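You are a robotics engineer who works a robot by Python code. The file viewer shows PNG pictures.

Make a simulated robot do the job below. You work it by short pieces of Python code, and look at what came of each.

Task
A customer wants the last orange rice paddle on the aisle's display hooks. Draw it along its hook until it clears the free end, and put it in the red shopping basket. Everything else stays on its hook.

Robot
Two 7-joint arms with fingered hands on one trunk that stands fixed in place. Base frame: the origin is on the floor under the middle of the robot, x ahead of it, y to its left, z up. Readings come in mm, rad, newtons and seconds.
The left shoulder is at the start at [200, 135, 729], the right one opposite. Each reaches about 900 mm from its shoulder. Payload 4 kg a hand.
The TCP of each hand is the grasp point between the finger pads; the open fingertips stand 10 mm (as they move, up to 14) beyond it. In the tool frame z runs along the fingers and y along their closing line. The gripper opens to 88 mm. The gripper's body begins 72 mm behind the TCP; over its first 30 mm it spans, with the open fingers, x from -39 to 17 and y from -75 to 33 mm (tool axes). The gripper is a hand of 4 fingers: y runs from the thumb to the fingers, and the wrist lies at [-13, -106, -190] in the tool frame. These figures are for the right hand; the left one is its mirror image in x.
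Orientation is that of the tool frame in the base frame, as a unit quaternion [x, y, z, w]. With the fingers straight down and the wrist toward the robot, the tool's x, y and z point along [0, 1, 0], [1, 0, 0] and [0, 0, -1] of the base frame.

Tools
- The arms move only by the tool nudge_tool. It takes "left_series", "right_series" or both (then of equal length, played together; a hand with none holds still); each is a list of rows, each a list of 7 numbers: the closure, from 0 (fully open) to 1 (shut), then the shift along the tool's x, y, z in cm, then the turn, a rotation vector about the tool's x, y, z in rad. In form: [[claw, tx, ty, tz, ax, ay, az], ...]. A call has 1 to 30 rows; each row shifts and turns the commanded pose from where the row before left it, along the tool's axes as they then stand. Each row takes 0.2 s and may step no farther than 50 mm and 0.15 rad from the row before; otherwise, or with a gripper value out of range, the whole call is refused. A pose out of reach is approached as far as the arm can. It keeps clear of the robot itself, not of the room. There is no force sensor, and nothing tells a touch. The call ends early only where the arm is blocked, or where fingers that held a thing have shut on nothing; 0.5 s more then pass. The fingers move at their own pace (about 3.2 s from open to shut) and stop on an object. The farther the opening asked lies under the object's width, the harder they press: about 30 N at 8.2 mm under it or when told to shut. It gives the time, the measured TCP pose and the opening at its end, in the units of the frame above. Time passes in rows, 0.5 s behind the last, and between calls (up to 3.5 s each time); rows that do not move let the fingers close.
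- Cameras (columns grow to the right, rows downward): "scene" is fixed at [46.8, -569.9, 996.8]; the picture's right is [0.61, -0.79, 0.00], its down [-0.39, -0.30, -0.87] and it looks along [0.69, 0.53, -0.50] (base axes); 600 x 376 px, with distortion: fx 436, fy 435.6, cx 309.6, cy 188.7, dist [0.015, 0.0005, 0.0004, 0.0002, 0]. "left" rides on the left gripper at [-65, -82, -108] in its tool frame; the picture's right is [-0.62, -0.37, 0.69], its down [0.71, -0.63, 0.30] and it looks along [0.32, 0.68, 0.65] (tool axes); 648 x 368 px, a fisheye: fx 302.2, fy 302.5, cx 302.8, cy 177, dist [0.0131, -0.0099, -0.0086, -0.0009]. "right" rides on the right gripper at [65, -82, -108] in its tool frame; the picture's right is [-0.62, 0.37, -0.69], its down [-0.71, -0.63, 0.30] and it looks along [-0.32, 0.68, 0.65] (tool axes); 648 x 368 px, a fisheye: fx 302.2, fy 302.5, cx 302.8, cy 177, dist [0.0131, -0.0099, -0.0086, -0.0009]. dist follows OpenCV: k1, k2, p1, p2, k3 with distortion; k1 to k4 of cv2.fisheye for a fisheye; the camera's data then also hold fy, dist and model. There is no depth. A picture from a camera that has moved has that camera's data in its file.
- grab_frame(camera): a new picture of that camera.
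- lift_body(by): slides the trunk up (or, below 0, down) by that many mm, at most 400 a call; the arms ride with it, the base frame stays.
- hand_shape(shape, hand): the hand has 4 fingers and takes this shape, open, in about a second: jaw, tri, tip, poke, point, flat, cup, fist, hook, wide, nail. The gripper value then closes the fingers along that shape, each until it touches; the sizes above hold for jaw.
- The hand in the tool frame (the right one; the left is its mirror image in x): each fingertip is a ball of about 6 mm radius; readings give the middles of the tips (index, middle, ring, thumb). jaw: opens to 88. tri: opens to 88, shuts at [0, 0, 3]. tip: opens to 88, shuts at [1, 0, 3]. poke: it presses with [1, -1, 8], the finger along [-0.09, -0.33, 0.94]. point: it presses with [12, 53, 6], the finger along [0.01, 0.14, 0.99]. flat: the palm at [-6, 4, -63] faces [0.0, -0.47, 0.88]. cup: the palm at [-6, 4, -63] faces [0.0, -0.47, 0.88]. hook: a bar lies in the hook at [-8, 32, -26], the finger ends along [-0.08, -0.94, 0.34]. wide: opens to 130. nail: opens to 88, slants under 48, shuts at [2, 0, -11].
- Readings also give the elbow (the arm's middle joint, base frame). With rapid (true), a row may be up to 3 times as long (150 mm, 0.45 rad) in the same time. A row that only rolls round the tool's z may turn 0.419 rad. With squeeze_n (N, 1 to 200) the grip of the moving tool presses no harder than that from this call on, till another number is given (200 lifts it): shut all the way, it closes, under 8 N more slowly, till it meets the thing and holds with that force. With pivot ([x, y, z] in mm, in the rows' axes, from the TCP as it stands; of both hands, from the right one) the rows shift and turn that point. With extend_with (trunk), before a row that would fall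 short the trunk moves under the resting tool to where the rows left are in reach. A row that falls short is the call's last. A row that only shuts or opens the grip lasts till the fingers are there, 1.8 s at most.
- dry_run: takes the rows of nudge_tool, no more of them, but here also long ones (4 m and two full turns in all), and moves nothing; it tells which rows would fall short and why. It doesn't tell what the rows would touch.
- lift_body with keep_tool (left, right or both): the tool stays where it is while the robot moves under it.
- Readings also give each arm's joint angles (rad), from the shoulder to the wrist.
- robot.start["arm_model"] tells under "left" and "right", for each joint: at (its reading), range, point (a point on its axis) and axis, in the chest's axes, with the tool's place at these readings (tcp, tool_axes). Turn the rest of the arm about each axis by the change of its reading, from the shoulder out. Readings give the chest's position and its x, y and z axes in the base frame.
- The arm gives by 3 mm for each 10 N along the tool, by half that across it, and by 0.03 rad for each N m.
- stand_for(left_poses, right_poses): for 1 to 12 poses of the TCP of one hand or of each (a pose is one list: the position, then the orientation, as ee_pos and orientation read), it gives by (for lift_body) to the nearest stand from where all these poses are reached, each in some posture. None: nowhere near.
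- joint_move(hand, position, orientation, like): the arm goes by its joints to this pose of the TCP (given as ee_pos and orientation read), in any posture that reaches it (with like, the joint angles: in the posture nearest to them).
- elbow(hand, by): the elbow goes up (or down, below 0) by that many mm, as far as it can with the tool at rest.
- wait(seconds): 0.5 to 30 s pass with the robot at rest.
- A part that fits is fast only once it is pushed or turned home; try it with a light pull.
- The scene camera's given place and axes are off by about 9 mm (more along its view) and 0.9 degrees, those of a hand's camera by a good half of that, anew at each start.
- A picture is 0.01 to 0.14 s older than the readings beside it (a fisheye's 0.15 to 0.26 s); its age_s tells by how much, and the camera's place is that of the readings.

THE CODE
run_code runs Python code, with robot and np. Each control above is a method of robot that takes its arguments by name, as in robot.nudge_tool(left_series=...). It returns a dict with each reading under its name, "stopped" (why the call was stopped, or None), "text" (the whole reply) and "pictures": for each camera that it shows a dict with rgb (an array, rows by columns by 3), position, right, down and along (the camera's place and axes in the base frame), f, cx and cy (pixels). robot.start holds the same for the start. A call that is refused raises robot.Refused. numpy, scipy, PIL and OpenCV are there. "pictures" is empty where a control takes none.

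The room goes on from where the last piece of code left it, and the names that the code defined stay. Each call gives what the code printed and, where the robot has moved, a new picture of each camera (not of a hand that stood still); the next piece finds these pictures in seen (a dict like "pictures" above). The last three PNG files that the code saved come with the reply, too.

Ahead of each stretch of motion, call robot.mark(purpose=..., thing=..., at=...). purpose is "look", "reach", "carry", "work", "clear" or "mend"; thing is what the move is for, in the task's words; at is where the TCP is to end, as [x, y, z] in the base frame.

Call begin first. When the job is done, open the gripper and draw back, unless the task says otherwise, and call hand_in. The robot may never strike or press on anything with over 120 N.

Request:
begin()

```text
The code runs in /workdir/runs/start0.
clock: 0.0
left_ee_pos: [503.1, 169.3, 815.8]
left_orientation: [0.707, 0.707, 0.0, -0.001]
left_grip_width: 87.6
left_shape: jaw
left_fingertips: [[-4.8, 49.0, 2.1], [9.6, 49.7, 3.3], [22.7, 49.9, 0.3], [0.0, -49.8, 0.3]]
left_joint angles: [0.038, -0.421, -0.131, 2.313, 0.091, 0.611, -0.234]
left_elbow: [89.3, 136.9, 1071.9]
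right_ee_pos: [451.0, -326.4, 819.1]
right_orientation: [0.707, 0.708, 0.0, -0.001]
right_grip_width: 87.7
right_shape: jaw
right_fingertips: [[5.5, 49.1, 1.6], [-8.1, 49.5, 3.2], [-22.9, 50.4, -0.3], [-0.3, -49.8, 2.2]]
right_joint angles: [0.792, -0.278, -0.126, 2.199, 0.613, 0.894, -1.232]
right_elbow: [151.0, -93.4, 1083.1]
trunk travel left (down, up): [-184.0, 586.0]
chest position: [201.6, -0.2, 728.9]
chest axes: [[1.0, 0.0, -0.0009], [0.0, 1.0, 0.0], [0.0009, 0.0, 1.0]]
at 0 s; pictures: scene, right, left
```

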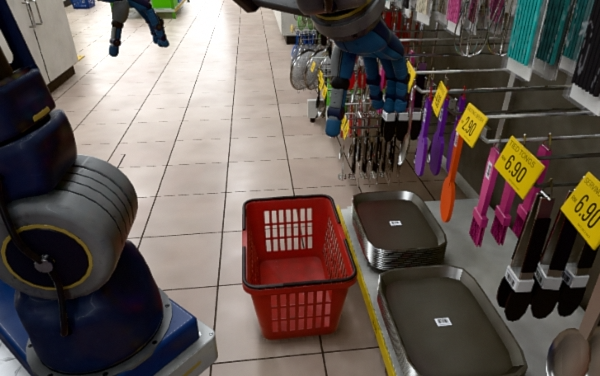

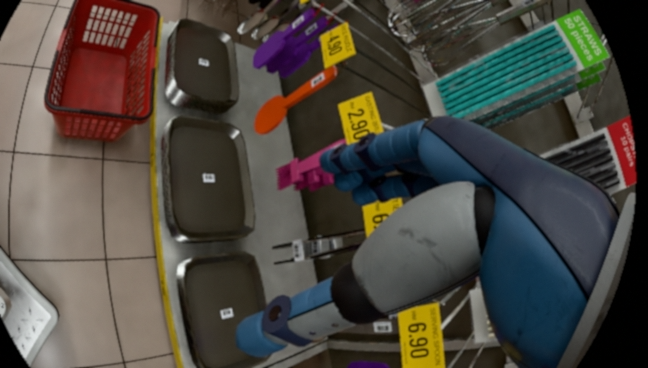

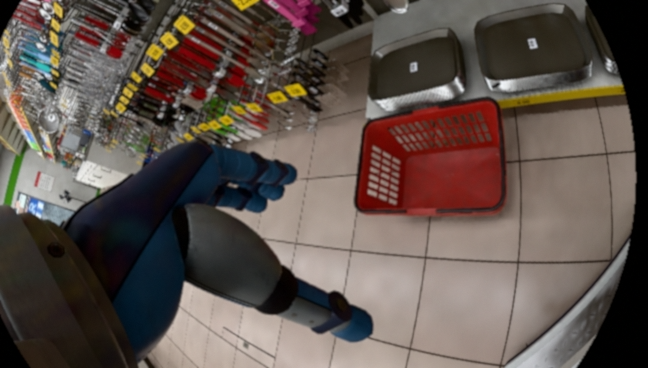

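```python
import cv2, numpy as np
from PIL import Image
S=robot.start
print({k:v for k,v in S.items() if k not in('pictures','text')})
for n,p in S['pictures'].items():
    print(n,{k:v for k,v in p.items() if k!='rgb'})
def crop(p,box,scale,name,grid=20):
    x0,y0,x1,y1=box
    im=p['rgb'] if isinstance(p,dict) else p
    im=np.ascontiguousarray(im[y0:y1,x0:x1]).astype(np.uint8)
    im=cv2.resize(im,None,fx=scale,fy=scale,interpolation=cv2.INTER_CUBIC)
    if grid:
        for x in range((x0//grid+1)*grid,x1,grid):
            X=int((x-x0+.5)*scale); cv2.line(im,(X,0),(X,8),(0,255,0),1); cv2.putText(im,str(x),(X-12,20),0,0.38,(0,255,0),1)
        for y in range((y0//grid+1)*grid,y1,grid):
            Y=int((y-y0+.5)*scale); cv2.line(im,(0,Y),(8,Y),(0,255,0),1); cv2.putText(im,str(y),(10,Y+4),0,0.38,(0,255,0),1)
    Image.fromarray(im).save(name)
P0=S['pictures']
crop(P0['scene'],(400,50,600,240),5,'a.png',10)
crop(P0['right'],(230,0,460,170),5,'b.png',10)
crop(P0['scene'],(0,0,600,376),2,'c.png',50)
```

```text
{'stopped': None, 'clock': 0.0, 'left_ee_pos': [503.1, 169.3, 815.8], 'left_orientation': [0.707, 0.707, 0.0, -0.001], 'left_grip_width': 87.6, 'left_shape': 'jaw', 'left_fingertips': [[-4.8, 49.0, 2.1], [9.6, 49.7, 3.3], [22.7, 49.9, 0.3], [0.0, -49.8, 0.3]], 'left_joint angles': [0.038, -0.421, -0.131, 2.313, 0.091, 0.611, -0.234], 'left_elbow': [89.3, 136.9, 1071.9], 'right_ee_pos': [451.0, -326.4, 819.1], 'right_orientation': [0.707, 0.708, 0.0, -0.001], 'right_grip_width': 87.7, 'right_shape': 'jaw', 'right_fingertips': [[5.5, 49.1, 1.6], [-8.1, 49.5, 3.2], [-22.9, 50.4, -0.3], [-0.3, -49.8, 2.2]], 'right_joint angles': [0.792, -0.278, -0.126, 2.199, 0.613, 0.894, -1.232], 'right_elbow': [151.0, -93.4, 1083.1], 'trunk travel left (down, up)': [-184.0, 586.0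], 'chest position': [201.6, -0.2, 728.9], 'chest axes': [[1.0, 0.0, -0.0009], [0.0, 1.0, 0.0], [0.0009, 0.0, 1.0]], 'arm_model': {'left': {'at': [0.03927, -0.42115, -0.13142, 2.31256, 0.09163, 0.61174, -0.23475], 'range': [[-2.16421, 2.16421], [-1.46608, 2.05949], [-2.56563, 2.56563], [0.03491, 2.56563], [-2.86234, 2.86234], [-2.00713, 2.00713], [-3.00197, 3.00197]], 'point': [[-0.5, 135.0, -149.6], [-0.6, 135.0, 0.4], [-44.9, 133.3, 99.1], [-114.9, 135.4, 344.3], [-7.5, 152.8, 346.9], [196.5, 181.9, 278.0], [238.7, 181.9, 222.1]], 'axis': [[-0.0009, 0.0, 1.0], [-0.0392, 0.9992, -0.0001], [0.4092, 0.016, -0.9123], [-0.1584, 0.9859, -0.0538], [-0.939, -0.1336, 0.3169], [-0.1857, 0.9726, -0.1402], [-0.6025, 0.0, 0.7982]], 'slides': [False, False, False, False, False, False, False], 'tcp': [302.6, 169.3, 88.3], 'tool_axes': [[-0.0001, 1.0, 0.0], [1.0, 0.0001, 0.0008], [0.0008, 0.0, -1.0]]}, 'right': {'at': [0.79186, -0.27786, -0.12531, 2.19946, 0.61331, 0.89291, -1.2329], 'range': [[-2.16421, 2.16421], [-1.46608, 2.05949], [-2.56563, 2.56563], [0.03491, 2.56563], [-2.86234, 2.86234], [-2.00713, 2.00713], [-3.00197, 3.00197]], 'point': [[-0.5, -135.0, -149.5], [-0.6, -135.0, 0.5], [-21.5, -113.9, 104.4], [-48.8, -93.0, 357.1], [17.7, -179.0, 356.5], [144.6, -338.7, 281.5], [186.8, -338.7, 225.6]], 'axis': [[0.0009, 0.0, -1.0], [0.7116, 0.7026, 0.0006], [-0.1935, 0.1952, 0.9615], [0.7905, 0.6115, 0.0349], [0.5838, -0.735, -0.345], [0.7531, 0.3314, 0.5684], [0.6025, -0.0001, -0.7982]], 'slides': [False, False, False, False, False, False, False], 'tcp': [250.7, -326.2, 91.8], 'tool_axes': [[0.0002, 1.0, 0.0], [1.0, -0.0002, 0.0008], [0.0008, 0.0, -1.0]]}}}
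scene {'position': array([  46.8, -569.9,  996.8]), 'right': array([ 0.6139, -0.7894,  0.    ]), 'down': array([-0.3921, -0.3049, -0.8679]), 'along': array([ 0.6851,  0.5328, -0.4967]), 'f': 436.0, 'cx': 309.6, 'cy': 188.7, 'fy': 435.6, 'dist': array([0.015 , 0.0005, 0.0004, 0.0002, 0.    ]), 'model': 'radial', 'age_s': 0.082}
right {'position': array([ 369.6, -260.2,  927.1]), 'right': array([ 0.3679, -0.6215,  0.6917]), 'down': array([-0.6314, -0.713 , -0.3049]), 'along': array([ 0.6826, -0.3246, -0.6547]), 'f': 302.2, 'cx': 302.8, 'cy': 177.0, 'fy': 302.5, 'dist': array([ 0.0131, -0.0099, -0.0086, -0.0009]), 'model': 'fisheye', 'age_s': 0.171}
left {'position': array([420.3, 102.2, 923.9]), 'right': array([-0.3704, -0.6214, -0.6905]), 'down': array([-0.6303,  0.7141, -0.3045]), 'along': array([ 0.6823,  0.3223, -0.6562]), 'f': 302.2, 'cx': 302.8, 'cy': 177.0, 'fy': 302.5, 'dist': array([ 0.0131, -0.0099, -0.0086, -0.0009]), 'model': 'fisheye', 'age_s': 0.217}
at 0 s; pictures: a.png, b.png, c.png
```

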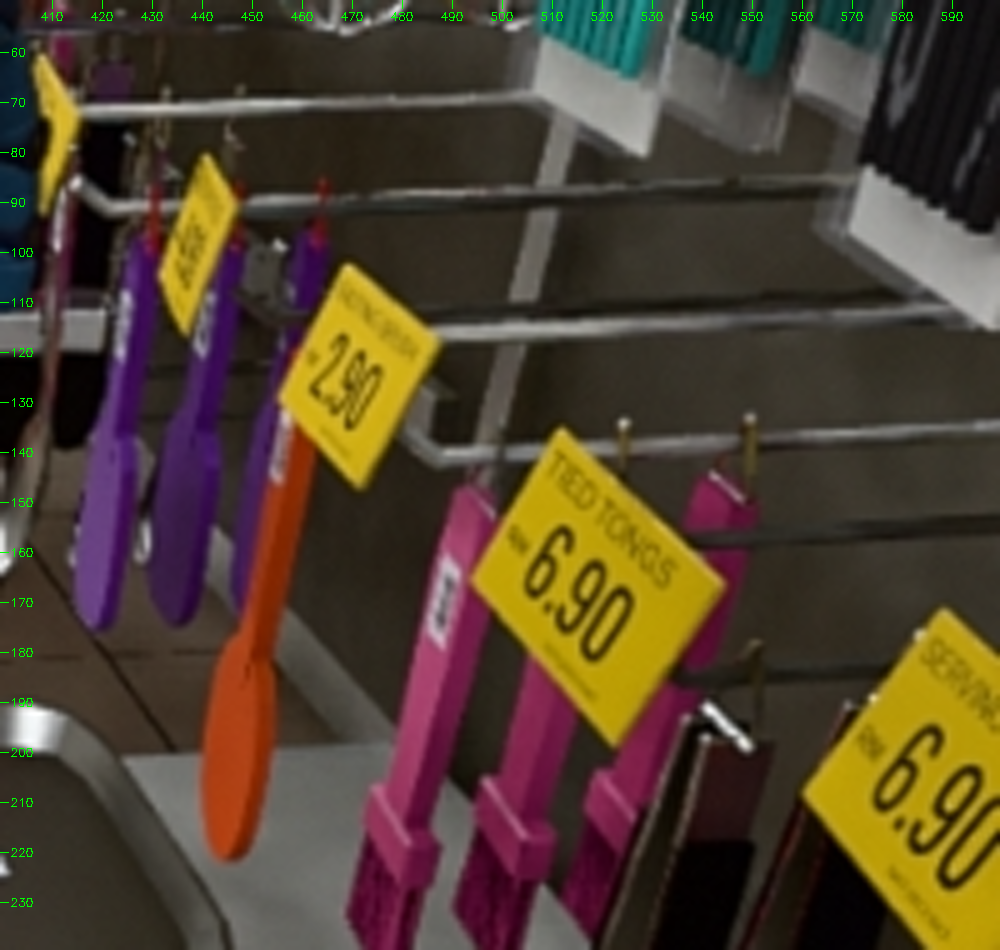

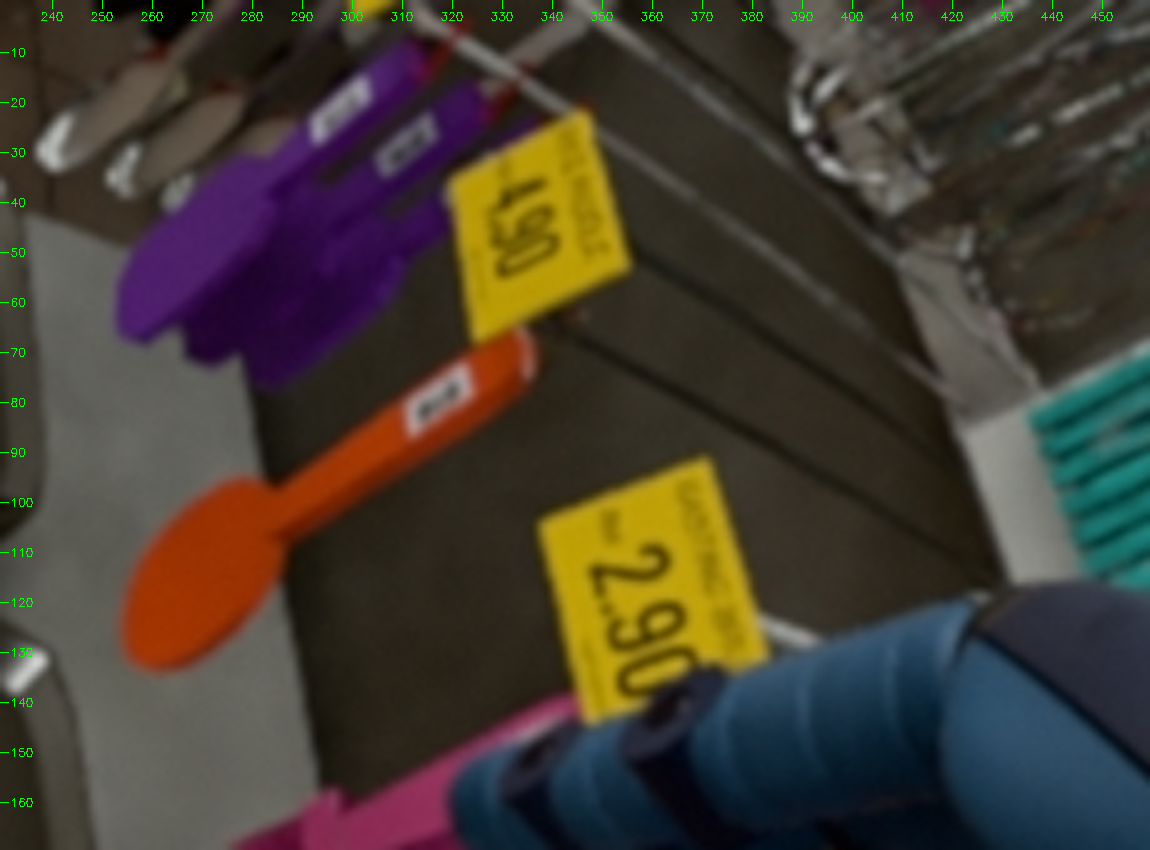

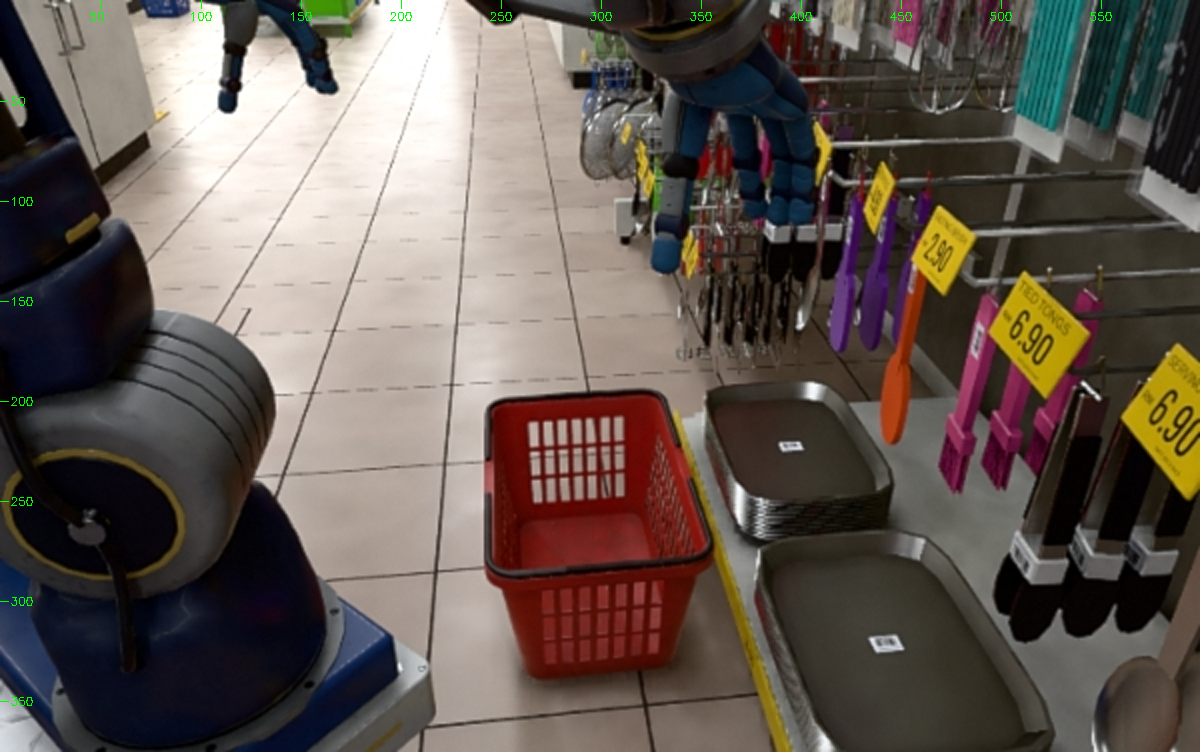

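```python
np.set_printoptions(precision=3,suppress=True,linewidth=150)
def KK(p): return np.array([[p['f'],0,p['cx']],[0,p.get('fy',p['f']),p['cy']],[0,0,1]])
def RR(p): return np.stack([p['right'],p['down'],p['along']],1)
def ray(p,u,v):
    pt=np.array([[[u,v]]],float)
    if p['model']=='fisheye': x=cv2.fisheye.undistortPoints(pt,KK(p),np.array(p['dist']).reshape(4,1))[0,0]
    else: x=cv2.undistortPoints(pt,KK(p),np.array(p['dist']))[0,0]
    d=RR(p)@np.array([x[0],x[1],1]); return np.array(p['position'],float),d/np.linalg.norm(d)
def proj(p,X):
    X=np.atleast_2d(X).astype(float); c=(X-p['position'])@RR(p)
    if p['model']=='fisheye':
        r=np.hypot(c[:,0],c[:,1])+1e-12; th=np.arctan2(r,c[:,2]); k=p['dist']
        td=th*(1+k[0]*th**2+k[1]*th**4+k[2]*th**6+k[3]*th**8)
        return np.stack([p['f']*td*c[:,0]/r+p['cx'],p['fy']*td*c[:,1]/r+p['cy']],1)
    return cv2.projectPoints(c,np.zeros(3),np.zeros(3),KK(p),np.array(p['dist']))[0][:,0]
def tri(*obs):
    A=np.zeros((3,3));b=np.zeros(3);rs=[ray(*o) for o in obs]
    for o,d in rs:
        M=np.eye(3)-np.outer(d,d);A+=M;b+=M@o
    X=np.linalg.solve(A,b)
    return X,[round(float(np.linalg.norm(np.cross(X-o,d))),1) for o,d in rs]
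def onz(p,u,v,z):
    o,d=ray(p,u,v); return o+d*(z-o[2])/d[2]
s,r,l=P0['scene'],P0['right'],P0['left']
pts={'pad bottom':((445,221),(257,131.5)),'neck':((451,181),(284.5,103)),
'tag4.9 TL':((440.5,80.5),(346.5,21)),'tag4.9 TR':((447,91),(355.5,53)),'tag4.9 BR':((437,116.5),(324.5,68)),'tag4.9 BL':((431.5,104),(319,36)),
'tag2.9 TL':((468.5,102),(371,91)),'tag2.9 BL':((455.5,129),(337,104)),'tag2.9 TR':((487.5,118),(384,130)),'tag2.9 BR':((471.5,147.5),(347,146)),
'purple1 bottom':((419,175),(255,66)),'purple1 top':((429,97),(313,11)),'purple2 top':((446,98),(326,19)),'purple2 bot':((435,174.5),(269,71)),
'purp loop1':((430.5,90),(320,7)),'purp loop2':((447.5,90),(332,15)),
'tray lbl1':((395,223),(204,62)),'tray lbl2':((443,322),(208.5,177.5))}
for k,(a,b) in pts.items(): print(k,*tri((s,*a),(r,*b)))
print('lbl1',tri((s,395,223),(l,413.5,67)),tri((r,204,62),(l,413.5,67)))
print('lbl2',tri((s,443,322),(l,532.5,43.5)),tri((r,208.5,177.5),(l,532.5,43.5)))
crop(s,(225,180,385,350),6,'a.png',10)
crop(r,(30,0,250,160),5,'b.png',10)
crop(l,(340,20,560,230),5,'c.png',10)
```

```text
pad bottom [ 805.512 -332.413  494.883] [0.8, 0.8]
neck [ 833.176 -321.107  573.252] [1.3, 1.3]
tag4.9 TL [ 833.268 -267.525  769.315] [1.6, 1.6]
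tag4.9 TR [ 762.633 -308.944  774.907] [2.1, 2.1]
tag4.9 BR [ 753.527 -301.622  728.88 ] [0.6, 0.6]
tag4.9 BL [ 820.305 -261.381  723.973] [0.6, 0.6]
tag2.9 TL [ 730.46  -357.927  773.858] [1.8, 1.8]
tag2.9 BL [ 720.934 -348.035  727.41 ] [0.6, 0.6]
tag2.9 TR [ 695.979 -401.217  769.795] [4.4, 4.4]
tag2.9 BR [ 678.356 -391.876  723.671] [2.6, 2.6]
purple1 bottom [ 897.153 -226.284  528.744] [0.8, 0.8]
purple1 top [ 912.977 -216.761  705.153] [0.6, 0.6]
purple2 top [ 944.624 -242.475  701.371] [0.9, 0.9]
purple2 bot [ 924.068 -253.633  528.266] [1.5, 1.5]
purp loop1 [ 910.212 -219.15   721.802] [0.2, 0.2]
purp loop2 [ 942.113 -243.514  718.623] [0.2, 0.2]
tray lbl1 [1106.392  -85.561  224.341] [0.6, 0.6]
tray lbl2 [ 832.449 -362.963  203.462] [1.2, 1.2]
lbl1 (array([1105.671,  -83.191,  219.876]), [3.8, 3.8]) (array([1110.722,  -83.799,  215.297]), [4.1, 4.1])
lbl2 (array([ 834.219, -360.866,  198.329]), [1.5, 1.5]) (array([ 838.725, -364.97 ,  191.682]), [2.0, 2.0])
at 0 s; pictures: a.png, b.png, c.png
```

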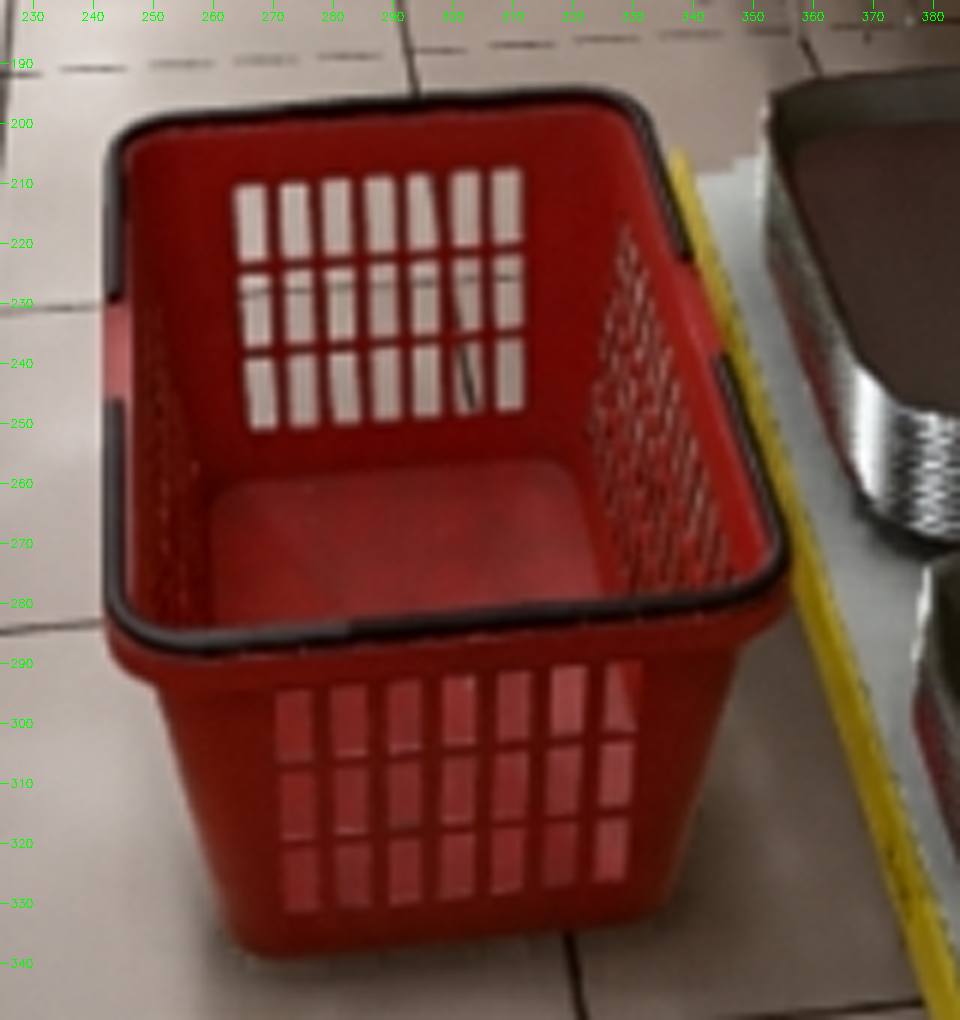

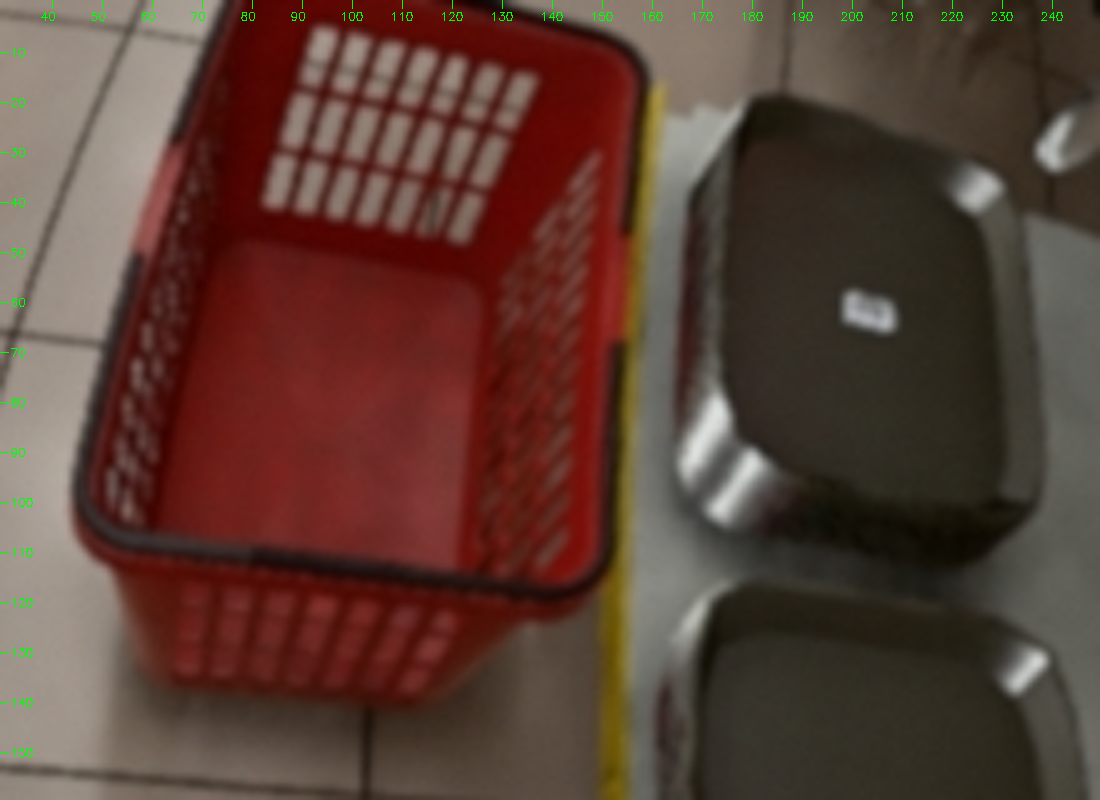

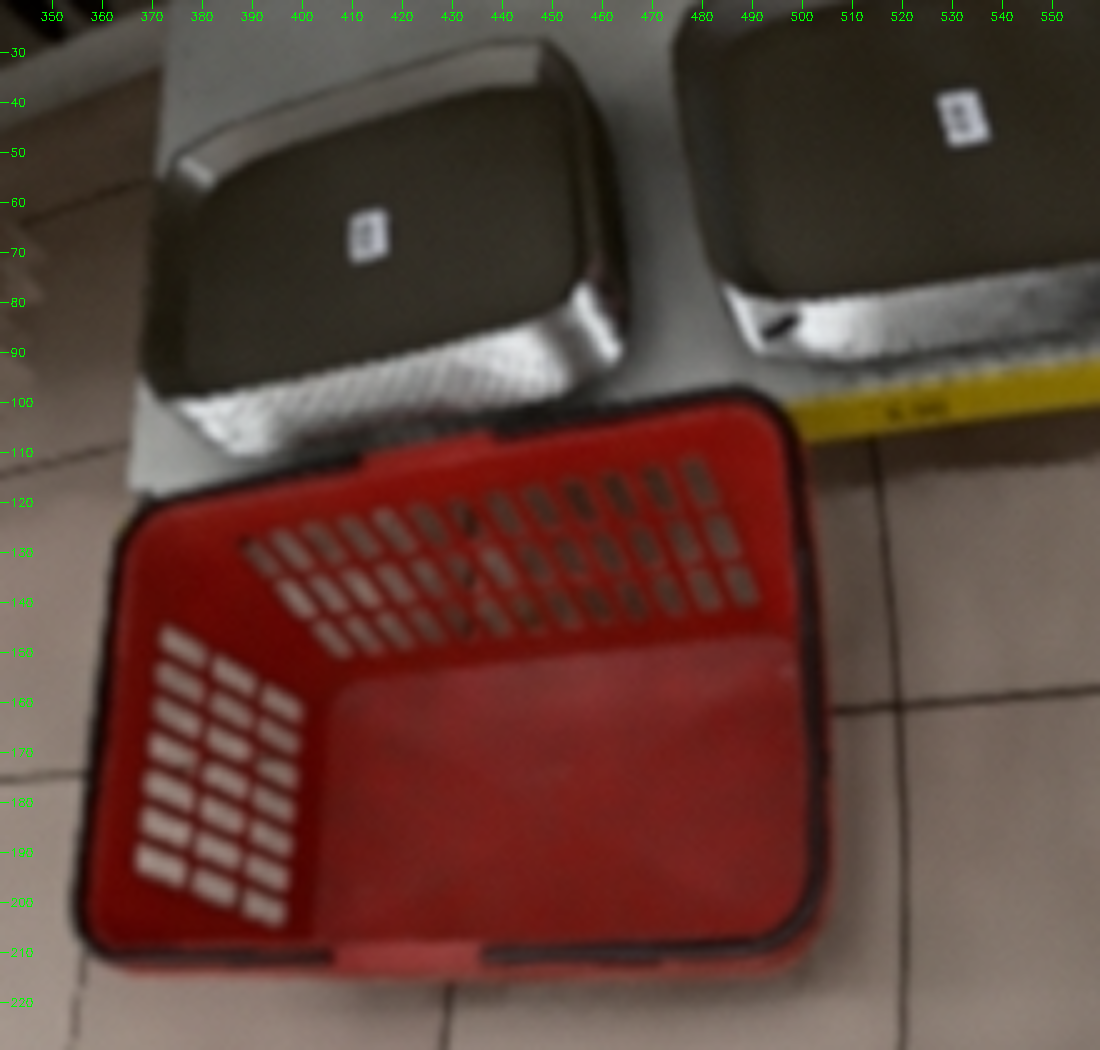

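```python
for k,(a,b,c) in {'hingeL far':((244,230),(65,28.5),(406,211)),'hingeL near':((243.5,246),(57,50),(436,210.5)),'hingeR far':((338.5,223),(155,46.5),(411.5,112)),'hingeR near':((345,238.5),(153,68),(438.5,106)),
 'winTL':((263.5,210.3),(92,4.5),(366.5,195)),'winTR':((311,207.5),(137.5,14.5),(372,145)),'winBL':((266.5,251),(82,41),(396,205)),'winBR':((311.7,247.7),(123.5,48.5),(400.5,159.5))}.items():
    print(k,*tri((s,*a),(r,*b),(l,*c)))
def ang(a,b): d=b-a; return np.degrees(np.arctan2(d[1],d[0]))
for p,a,b in [(s,(210,374),(240,10)),(s,(327,374),(268,20)),(l,(520,161),(632,153)),(l,(426,258),(610,262)),(l,(517,300),(514,115)),(r,(12,257),(160,261))]:
    A,B=onz(p,*a,0),onz(p,*b,0); print(A,B,ang(A,B))
fs=[robot.grab_frame(camera='right')['pictures']['right']['rgb'].astype(float) for i in range(8)]
ra=np.mean(fs,0)
fs=[robot.grab_frame(camera='scene')['pictures']['scene']['rgb'].astype(float) for i in range(8)]
sa=np.mean(fs,0)
def gam(a,g=0.55): return np.clip(255*(a/255.)**g,0,255)
crop(gam(ra),(300,10,400,100),11,'a.png',5)
crop(gam(sa),(420,70,510,155),11,'b.png',5)
```

```text
hingeL far [765.062 234.627 246.971] [1.3, 1.8, 1.2]
hingeL near [705.955 176.744 251.403] [0.5, 0.7, 0.4]
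hingeR far [973.102  38.655 241.552] [1.7, 2.0, 2.9]
hingeR near [914.689 -21.871 243.78 ] [3.0, 0.3, 2.7]
winTL [912.955 301.522 213.388] [4.3, 0.8, 4.3]
winTR [1032.332  192.196  208.054] [2.5, 2.8, 5.2]
winBL [901.388 284.245  59.963] [2.4, 2.7, 1.6]
winBR [1014.485  172.238   60.038] [1.4, 2.4, 1.8]
[484.084 102.72   -0.   ] [5315.388 4948.9      0.   ] 45.088073818262494
[ 673.044 -140.903    0.   ] [4858.613 3918.258    0.   ] 44.12161498729225
[718.348 -95.827   0.   ] [ 433.274 -375.201    0.   ] -135.57845854186795
[715.515 326.53    0.   ] [295.673 -90.705   0.   ] -135.17839714196637
[425.073 182.97    0.   ] [ 834.695 -202.826    0.   ] -43.284306001356995
[299.325 -97.684   0.   ] [ 615.67  -442.354    0.   ] -47.4536390540406
at 0 s; pictures: a.png, b.png
```

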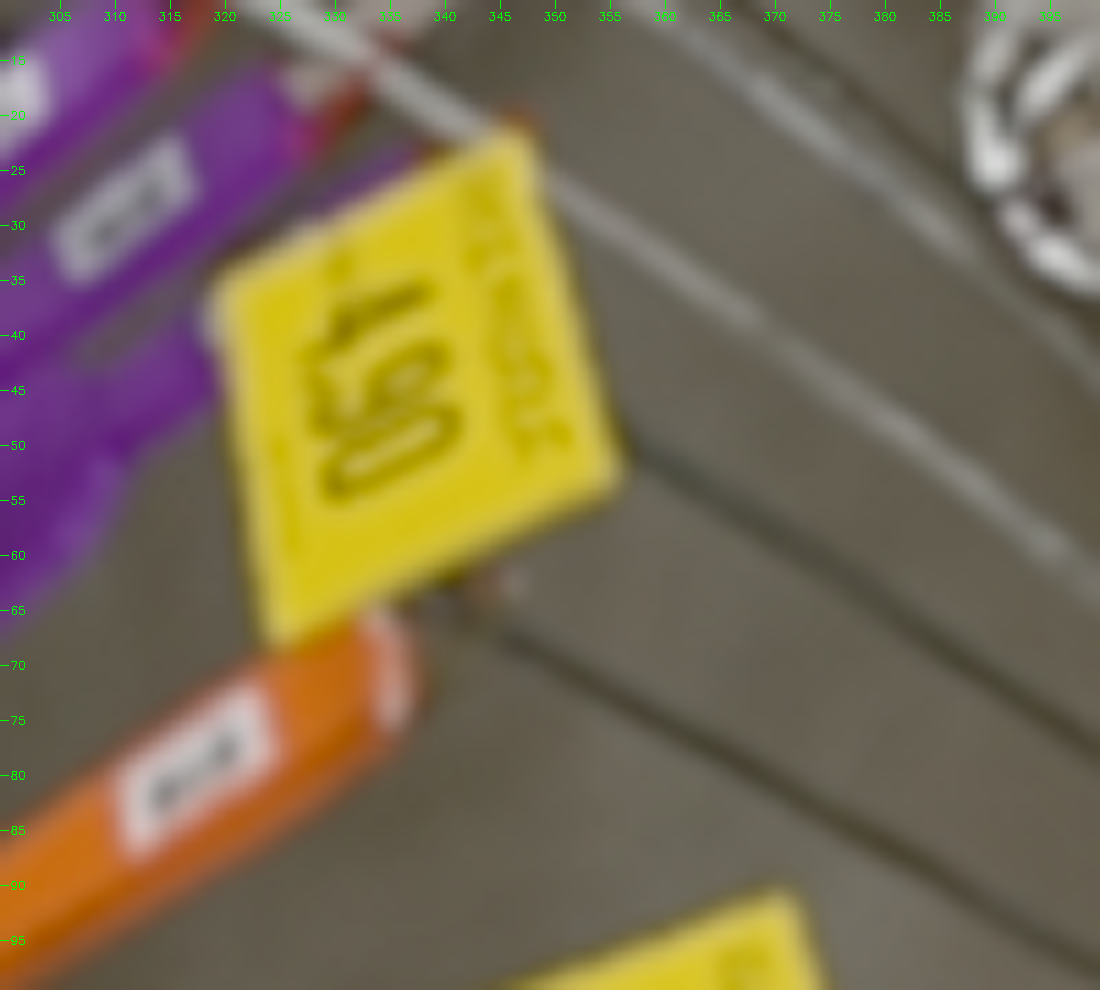

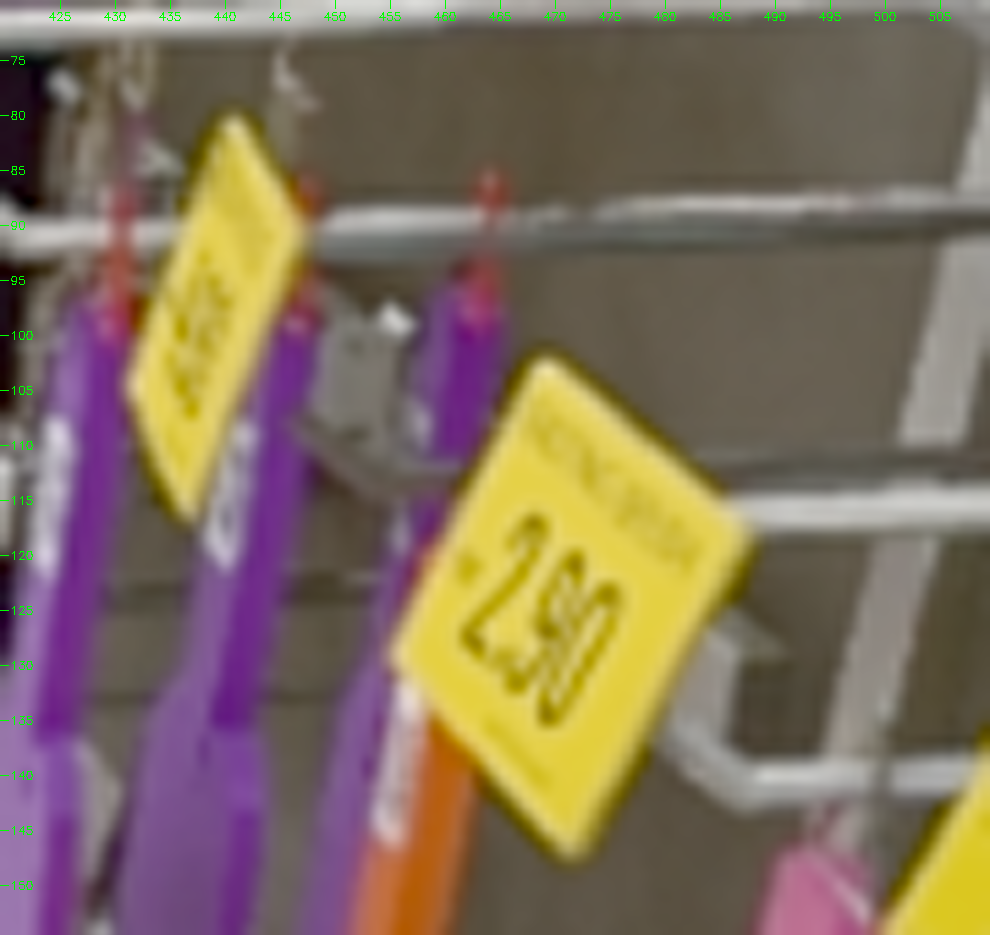

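```python
th=np.radians(45); A=np.array([np.cos(th),np.sin(th),0]); H=np.array([np.sin(th),-np.cos(th),0]); Z=np.array([0,0,1.])
def ahz(X): X=np.asarray(X); return np.array([X@A,X@H,X[...,2]]).T
def W(a,h,z): return a*A+h*H+z*Z
def ona(p,u,v,a):
    o,d=ray(p,u,v); return ahz(o+d*(a-o@A)/(d@A))
def onh(p,u,v,h):
    o,d=ray(p,u,v); return ahz(o+d*(h-o@H)/(d@H))
print(ahz(s['position']),ahz(r['position']))
for k,(a,b) in pts.items(): print(k,ahz(tri((s,*a),(r,*b))[0]))
for a in (340,360,380):
    print('a',a)
    for k,q in {'tip':(447,108),'bend':(455,114),'rod1':(490,112),'rod2':(580,108),'up1':(455,92),'up2':(560,88),'tagT':(444,85.5),'tagB':(434,110.5),'padtop':(461,120),'neck':(451,181),'bot':(445,221),'label':(455.5,139)}.items(): print('  s',k,ona(s,*q,a))
    for k,q in {'loop':(342,66),'rod1':(350,70),'rod2':(399,97),'rod3':(425,113),'up1':(358,51),'up2':(399,77.5),'tagT':(351.5,37),'tagB':(321.5,52),'padtop':(335,70),'neck':(284.5,103),'bot':(257,131.5),'label':(317.5,79.5)}.items(): print('  r',k,ona(r,*q,a))
crop(gam(ra),(240,40,360,150),9,'a.png',5)
crop(gam(sa),(405,105,505,230),8,'b.png',5)
crop(gam(ra,.7),(0,0,648,368),2,'c.png',50)
```

```text
[-369.888  436.073  996.8  ] [ 77.357 445.336 927.1  ]
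pad bottom [334.531 804.634 494.883]
neck [362.087 816.202 573.252]
tag4.9 TL [400.041 778.378 769.315]
tag4.9 TR [320.807 757.719 774.907]
tag4.9 BR [319.545 746.103 728.88 ]
tag4.9 BL [395.219 764.867 723.973]
tag2.9 TL [263.421 769.606 773.858]
tag2.9 BL [263.679 755.875 727.41 ]
tag2.9 TR [208.428 775.835 769.795]
tag2.9 BR [202.572 756.769 723.671]
purple1 bottom [474.376 794.39  528.744]
purple1 top [492.299 798.845 705.153]
purple2 top [496.495 839.406 701.371]
purple2 bot [474.069 832.76  528.266]
purp loop1 [488.654 798.58  721.802]
purp loop2 [493.984 838.365 718.623]
tray lbl1 [721.837 842.838 224.341]
tray lbl2 [331.977 845.284 203.462]
a 340
  s tip [340.    771.197 735.495]
  s bend [340.    788.118 723.501]
  s rod1 [340.    853.98  724.203]
  s rod2 [ 340.    1028.339  723.728]
  s up1 [340.    781.015 764.192]
  s up2 [340.    976.837 763.423]
  s tagT [340.    759.034 776.569]
  s tagB [340.    747.743 731.919]
  s padtop [340.    801.552 711.451]
  s neck [340.    803.989 584.975]
  s bot [340.    806.918 490.368]
  s label [340.    797.632 674.374]
  r loop [340.    791.689 731.884]
  r rod1 [340.    811.953 732.413]
  r rod2 [340.    978.642 734.746]
  r rod3 [ 340.    1118.584  735.488]
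  r up1 [340.    781.866 770.58 ]
  r up2 [340.    908.804 772.426]
  r tagT [340.    747.885 784.184]
  r tagB [340.    737.898 737.173]
  r padtop [340.    790.527 718.442]
  r neck [340.    788.032 601.797]
  r bot [340.    812.792 486.395]
  r label [340.    785.995 684.728]
a 360
  s tip [360.    780.639 728.133]
  s bend [360.    798.036 715.801]
  s rod1 [360.    865.754 716.523]
  s rod2 [ 360.    1045.025  716.035]
  s up1 [360.    790.733 757.639]
  s up2 [360.    992.072 756.848]
  s tagT [360.    768.133 770.365]
  s tagB [360.    756.524 724.456]
  s padtop [360.    811.849 703.412]
  s neck [360.    814.354 573.372]
  s bot [360.    817.366 476.1  ]
  s label [360.    807.818 665.29 ]
  r loop [360.    818.064 717.018]
  r rod1 [360.    839.87  717.588]
  r rod2 [ 360.    1019.253  720.098]
  r rod3 [ 360.    1169.851  720.897]
  r up1 [360.    807.492 758.661]
  r up2 [360.    944.096 760.648]
  r tagT [360.    770.923 773.301]
  r tagB [360.    760.177 722.71 ]
  r padtop [360.    816.813 702.553]
  r neck [360.    814.128 577.026]
  r bot [360.    840.773 452.835]
  r label [360.    811.936 666.272]
a 380
  s tip [380.    790.08  720.771]
  s bend [380.    807.954 708.101]
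  s rod1 [380.    877.527 708.843]
  s rod2 [ 380.    1061.711  708.341]
  s up1 [380.    800.451 751.086]
  s up2 [ 380.    1007.307  750.273]
  s tagT [380.    777.232 764.16 ]
  s tagB [380.    765.305 716.993]
  s padtop [380.    822.146 695.373]
  s neck [380.   824.72 561.77]
  s bot [380.    827.814 461.832]
  s label [380.    818.005 656.207]
  r loop [380.    844.438 702.153]
  r rod1 [380.    867.788 702.762]
  r rod2 [ 380.    1059.864  705.451]
  r rod3 [ 380.    1221.118  706.306]
  r up1 [380.    833.119 746.743]
  r up2 [380.    979.389 748.87 ]
  r tagT [380.    793.962 762.418]
  r tagB [380.    782.455 708.247]
  r padtop [380.    843.099 686.664]
  r neck [380.    840.224 552.254]
  r bot [380.    868.755 419.276]
  r label [380.    837.876 647.815]
at 0 s; pictures: a.png, b.png, c.png
```

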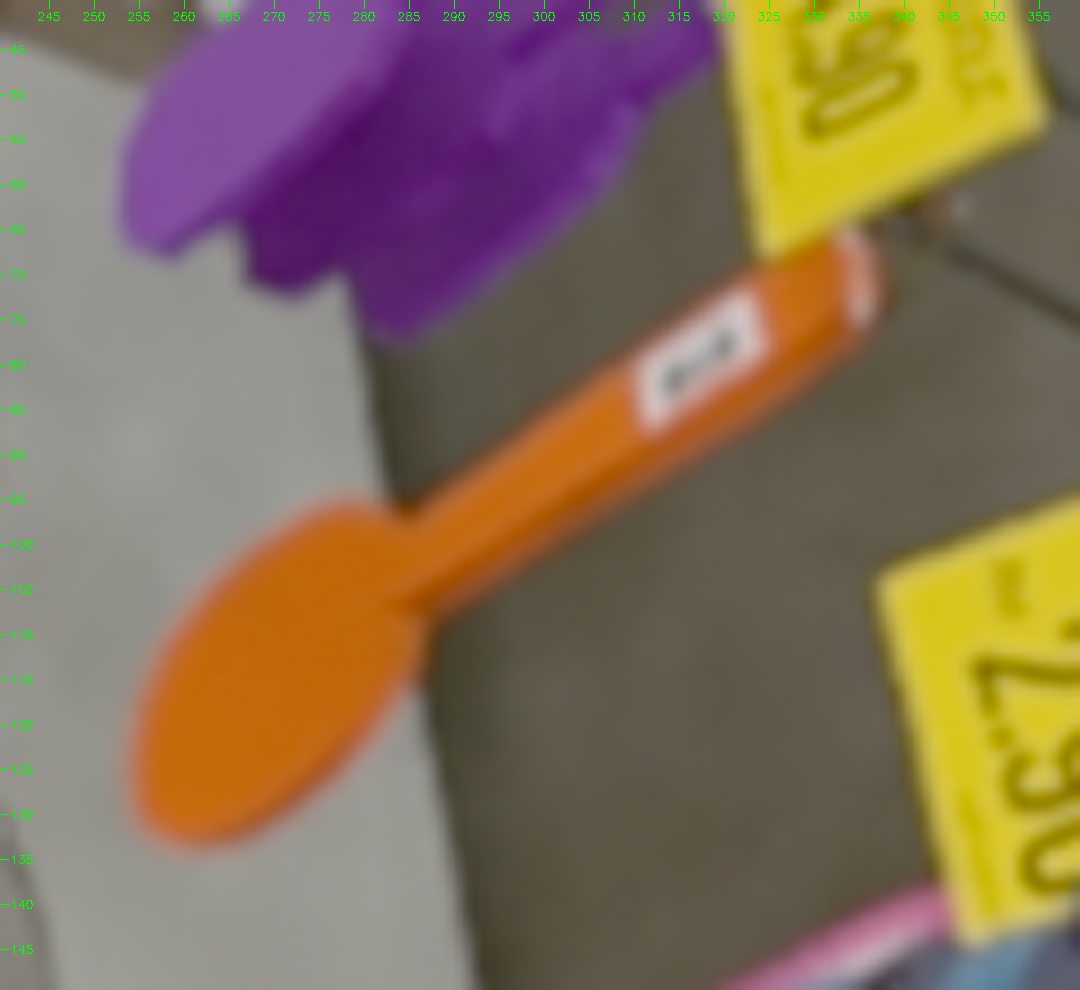

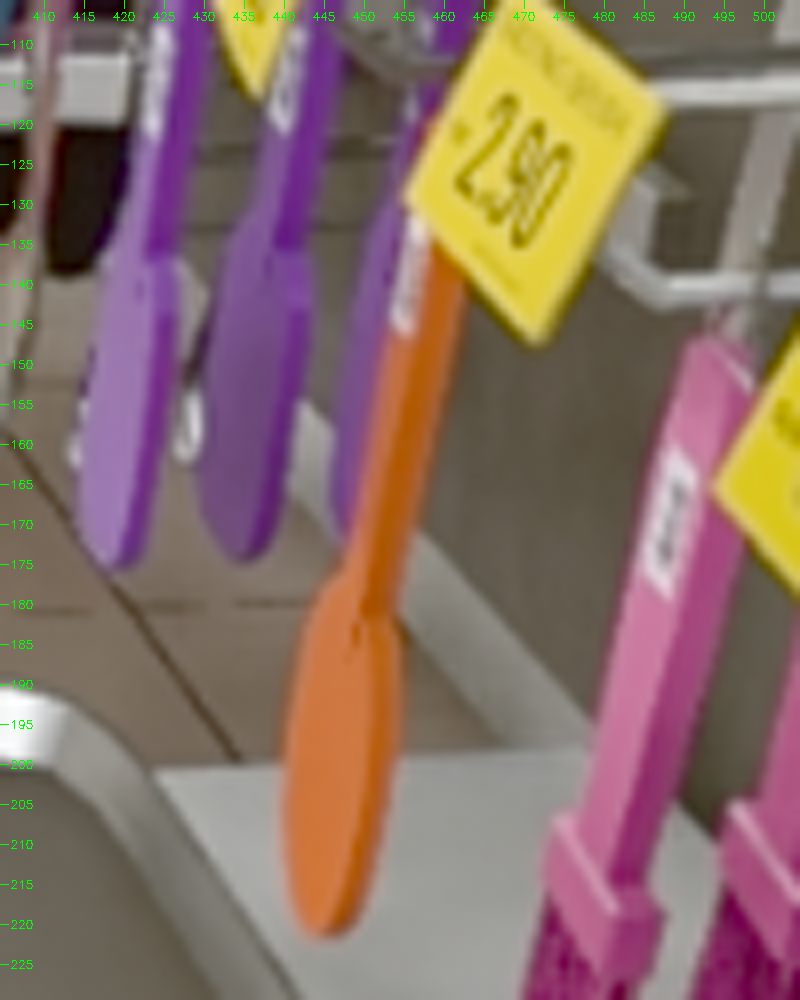

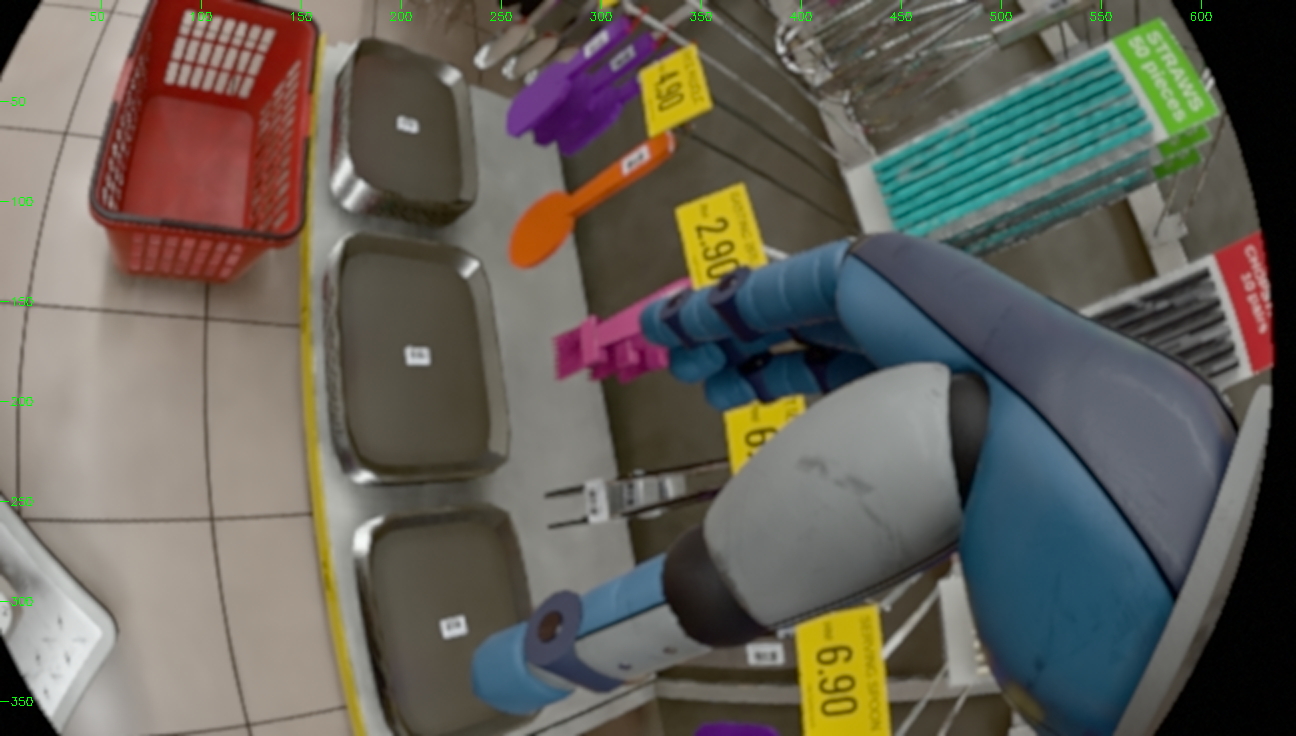

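```python
from scipy.spatial.transform import Rotation as Ro, Slerp
def Rm(x,y,z): return Ro.from_matrix(np.stack([x,y,z],1))
def rows_from(p0,R0,poses):
    out=[];p=np.array(p0,float);R=R0
    for c,q,Q in poses:
        d=R.inv().apply(q-p)/10; w=(R.inv()*Q).as_rotvec()
        out.append([float(c),*map(float,d),*map(float,w)]); p=np.array(q,float);R=Q
    return out
def ease(n): 
    t=np.arange(1,n+1)/n; return 0.5-0.5*np.cos(np.pi*t)
def bez(P,t):
    P=[np.array(x,float) for x in P]
    while len(P)>1: P=[(1-t)*P[i]+t*P[i+1] for i in range(len(P)-1)]
    return P[0]
def sl(R0,R1,t): return R0*Ro.from_rotvec((R0.inv()*R1).as_rotvec()*t)
def pose(st,h='left'): return np.array(st[h+'_ee_pos']),Ro.from_quat(st[h+'_orientation'])
for k,q in {'floor farL':(259,260.5),'floor farR':(319,255.5)}.items(): print(k,ahz(onz(s,*q,6)))
for k,q in {'nearL':(263,339),'nearR':(335,333)}.items(): print(k,ahz(onz(s,*q,0)))
for k,q in {'floor farR':(405,156),'floor nearR':(499,146.5),'far':(402,205)}.items(): print(k,ahz(onz(l,*q,6)))
for q in [(364,122),(498,96),(505,208),(354,212)]: print('rim',ahz(onz(l,*q,246)))
Rg=Rm(-Z,A,H); RgR=Rm(Z,-A,H)
Rp=Rm(A,H,-Z)*Ro.from_rotvec([np.radians(15),0,0])
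print('wrist off',ahz(Rp.apply([13,-106,-190])))
print(robot.stand_for(left_poses=[[*W(360,815,645),*Rg.as_quat()]])['text'])
print(robot.stand_for(left_poses=[[*W(625,535,35),*Rp.as_quat()]])['text'])
print(robot.stand_for(right_poses=[[*W(690,535,35),*Rp.as_quat()]])['text'])
p0,R0=pose(S)
pre=W(360,715,645)
path=[(0.3*t,bez([p0,W(420,450,760),W(360,600,645),pre],t),sl(R0,Rg,min(1,t*1.08))) for t in ease(22)]
rows=rows_from(p0,R0,path)
print(np.abs(np.linalg.norm(np.array(rows)[:,1:4],axis=1)).max(),np.linalg.norm(np.array(rows)[:,4:],axis=1).max())
print(robot.dry_run(left_series=rows+[[0.3,0,0,5,0,0,0]]*2)['text'])
```

```text
floor farL [860.639 408.887   6.   ]
floor farR [862.041 624.282   6.   ]
nearL [513.26  411.784   0.   ]
nearR [509.186 620.499  -0.   ]
floor farR [850.218 628.501   6.   ]
floor nearR [506.67  627.033   6.   ]
far [844.69  447.837   6.   ]
rim [874.938 652.488 246.   ]
rim [461.797 657.161 246.   ]
rim [458.552 377.979 246.   ]
rim [868.672 370.079 246.   ]
wrist off [ 13.    -53.213 210.961]
by: -100.0
by: None
by: None
3.9857025031411246 0.13214342081182362
every row is in reach
left fingertips at the last pose, as now bent (base frame): [[867.0, -289.0, 651.0], [869.0, -289.0, 637.0], [867.0, -287.0, 623.0], [797.0, -358.0, 646.0]]
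at 0 s; pictures: scene
```

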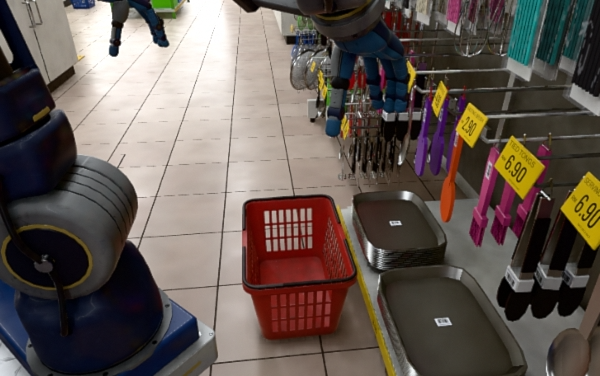

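```python
from scipy.optimize import least_squares
AM=S['arm_model']
def fk(h,q,chest):
    m=AM[h];R=np.eye(3);t=np.zeros(3);pts=[]
    for i in range(7):
        p=np.array(m['point'][i]);ax=np.array(m['axis'][i]);pts.append(R@p+t)
        Ri=Ro.from_rotvec(ax/np.linalg.norm(ax)*(q[i]-m['at'][i])).as_matrix()
        t=R@(p-Ri@p)+t;R=R@Ri
    return R@np.array(m['tcp'])+t+chest,Ro.from_matrix(R@np.array(m['tool_axes']).T),np.array(pts)+chest
def ik(h,p,R,chest,q0):
    rg=np.array(AM[h]['range']);q0=np.clip(q0,rg[:,0]+.051,rg[:,1]-.051)
    def f(q):
        P,Q,_=fk(h,q,chest);return np.r_[P-p,300*(R.inv()*Q).as_rotvec(),1.0*(q-q0)]
    o=least_squares(f,q0,bounds=(rg[:,0]+.05,rg[:,1]-.05));return o.x,np.linalg.norm(o.fun[:6])
ch=np.array(S['chest position']);chl=ch-[0,0,184]
q=np.array(AM['left']['at'])
for c,p,R in path[::3]+[(0,W(360,815,645),Rg)]:
    q,e=ik('left',p,R,ch,q);_,_,pt=fk('left',q,ch);print(q,round(e,1),'elb',ahz(pt[3]),'wr',ahz(pt[5]))
qg=q
print('right pts',ahz(fk('right',AM['right']['at'],ch)[2]))
for a,h,z,tilt,pitch in [(625,535,35,15,0),(600,520,35,10,0),(600,520,50,10,10),(600,520,60,10,15),(600,500,60,15,15),(600,500,80,15,25),(600,500,100,15,30),(590,480,40,25,5)]:
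    Rp=Ro.from_rotvec(-H*np.radians(pitch))*Rm(A,H,-Z)*Ro.from_rotvec([np.radians(tilt),0,0])
    q,e=ik('left',W(a,h,z),Rp,chl,np.array(AM['left']['at']));_,_,pt=fk('left',q,chl)
    print((a,h,z,tilt,pitch),q,round(e,1),'elb',ahz(pt[3]),'wr',ahz(pt[5]),'d',np.linalg.norm(pt[5]-pt[1]).round(),'blade',ahz(W(a,h,z)+Rp.apply([160,0,0])),robot.stand_for(left_poses=[[*W(a,h,z),*Rp.as_quat()]])['text'])
```

```text
[ 0.038 -0.419 -0.127  2.319  0.097  0.602 -0.227] 0.0 elb [ 157.355  -33.789 1073.423] wr [ 408.968  154.516 1004.431]
[ 0.002 -0.367 -0.068  2.357  0.199  0.465 -0.125] 0.0 elb [ 171.722  -22.195 1078.943] wr [401.042 182.028 982.854]
[-0.248 -0.219 -0.099  2.429  0.456  0.1   -0.008] 0.0 elb [ 218.735    8.411 1089.171] wr [380.957 234.712 927.931]
[-0.271  0.094  0.113  2.458  0.185 -0.471  0.721] 0.0 elb [ 268.243  110.003 1084.813] wr [347.519 303.029 839.898]
[-0.41   0.492  0.195  2.322  0.385 -1.002  0.942] 0.0 elb [ 304.655  237.461 1030.079] wr [307.052 380.229 741.742]
[-0.495  0.798  0.253  2.059  0.503 -1.297  1.123] 0.0 elb [309.412 320.716 955.42 ] wr [271.787 455.776 665.819]
[-0.534  0.951  0.281  1.837  0.557 -1.372  1.182] 0.0 elb [305.389 353.562 909.914] wr [254.418 509.406 633.075]
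[-0.542  0.974  0.281  1.772  0.563 -1.34   1.156] 0.0 elb [304.02  357.996 902.696] wr [254.056 525.213 632.385]
[-0.593  1.151  0.285  1.3    0.623 -1.115  0.959] 0.0 elb [292.706 386.064 844.143] wr [254.056 625.209 632.385]
right pts [[  46.598  237.8    579.4  ]
 [  46.528  237.729  729.4  ]
 [  46.669  208.031  833.3  ]
 [  42.144  173.948 1086.   ]
 [  28.355  281.782 1085.4  ]
 [   5.162  484.439 1010.4  ]
 [  35.002  514.279  954.5  ]]
(625, 535, 35, 15, 0) [ 0.061  1.716  0.278  0.722  0.063  0.461 -0.973] 0.0 elb [493.987 287.548 458.334] wr [637.58  481.765 245.756] d 663.0 blade [785. 535.  35.] by: None
(600, 520, 35, 10, 0) [ 0.194  1.646  0.441  1.03  -0.14   0.218 -0.936] 0.0 elb [525.058 258.88  484.991] wr [612.591 448.615 240.313] d 629.0 blade [760. 520.  35.] by: None
(600, 520, 50, 10, 10) [ 0.206  1.672  0.438  0.89   0.121  0.475 -1.123] 0.0 elb [526.12  254.612 475.896] wr [648.046 448.612 250.007] d 646.0 blade [757.569 520.     22.216] by: None
(600, 520, 60, 10, 15) [ 0.196  1.686  0.408  0.807  0.223  0.615 -1.156] 0.0 elb [523.715 256.057 470.483] wr [665.289 448.608 255.058] d 655.0 blade [754.548 520.     18.589] by: None
(600, 500, 60, 15, 15) [ 0.179  1.658  0.346  0.832  0.192  0.654 -1.098] 0.0 elb [522.977 260.023 479.394] wr [666.697 446.771 260.312] d 652.0 blade [754.548 500.     18.589] by: None
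(600, 500, 80, 15, 25) [ 0.161  1.739  0.3    0.585  0.321  0.967 -1.096] 0.1 elb [514.744 260.035 450.575] wr [700.44  446.751 265.696] d 673.0 blade [745.009 500.     12.381] by: None
(600, 500, 100, 15, 30) [ 0.154  1.774  0.284  0.455  0.366  1.131 -1.061] 0.1 elb [510.664 259.353 438.021] wr [716.207 446.724 276.248] d 679.0 blade [738.564 500.     20.   ] by: None
(590, 480, 40, 25, 5) [ 0.061  1.603  0.21   0.964  0.011  0.502 -0.861] 0.0 elb [501.251 290.688 497.738] wr [621.436 464.174 254.867] d 637.0 blade [749.391 480.     26.055] by: None
at 0 s; pictures: scene
```

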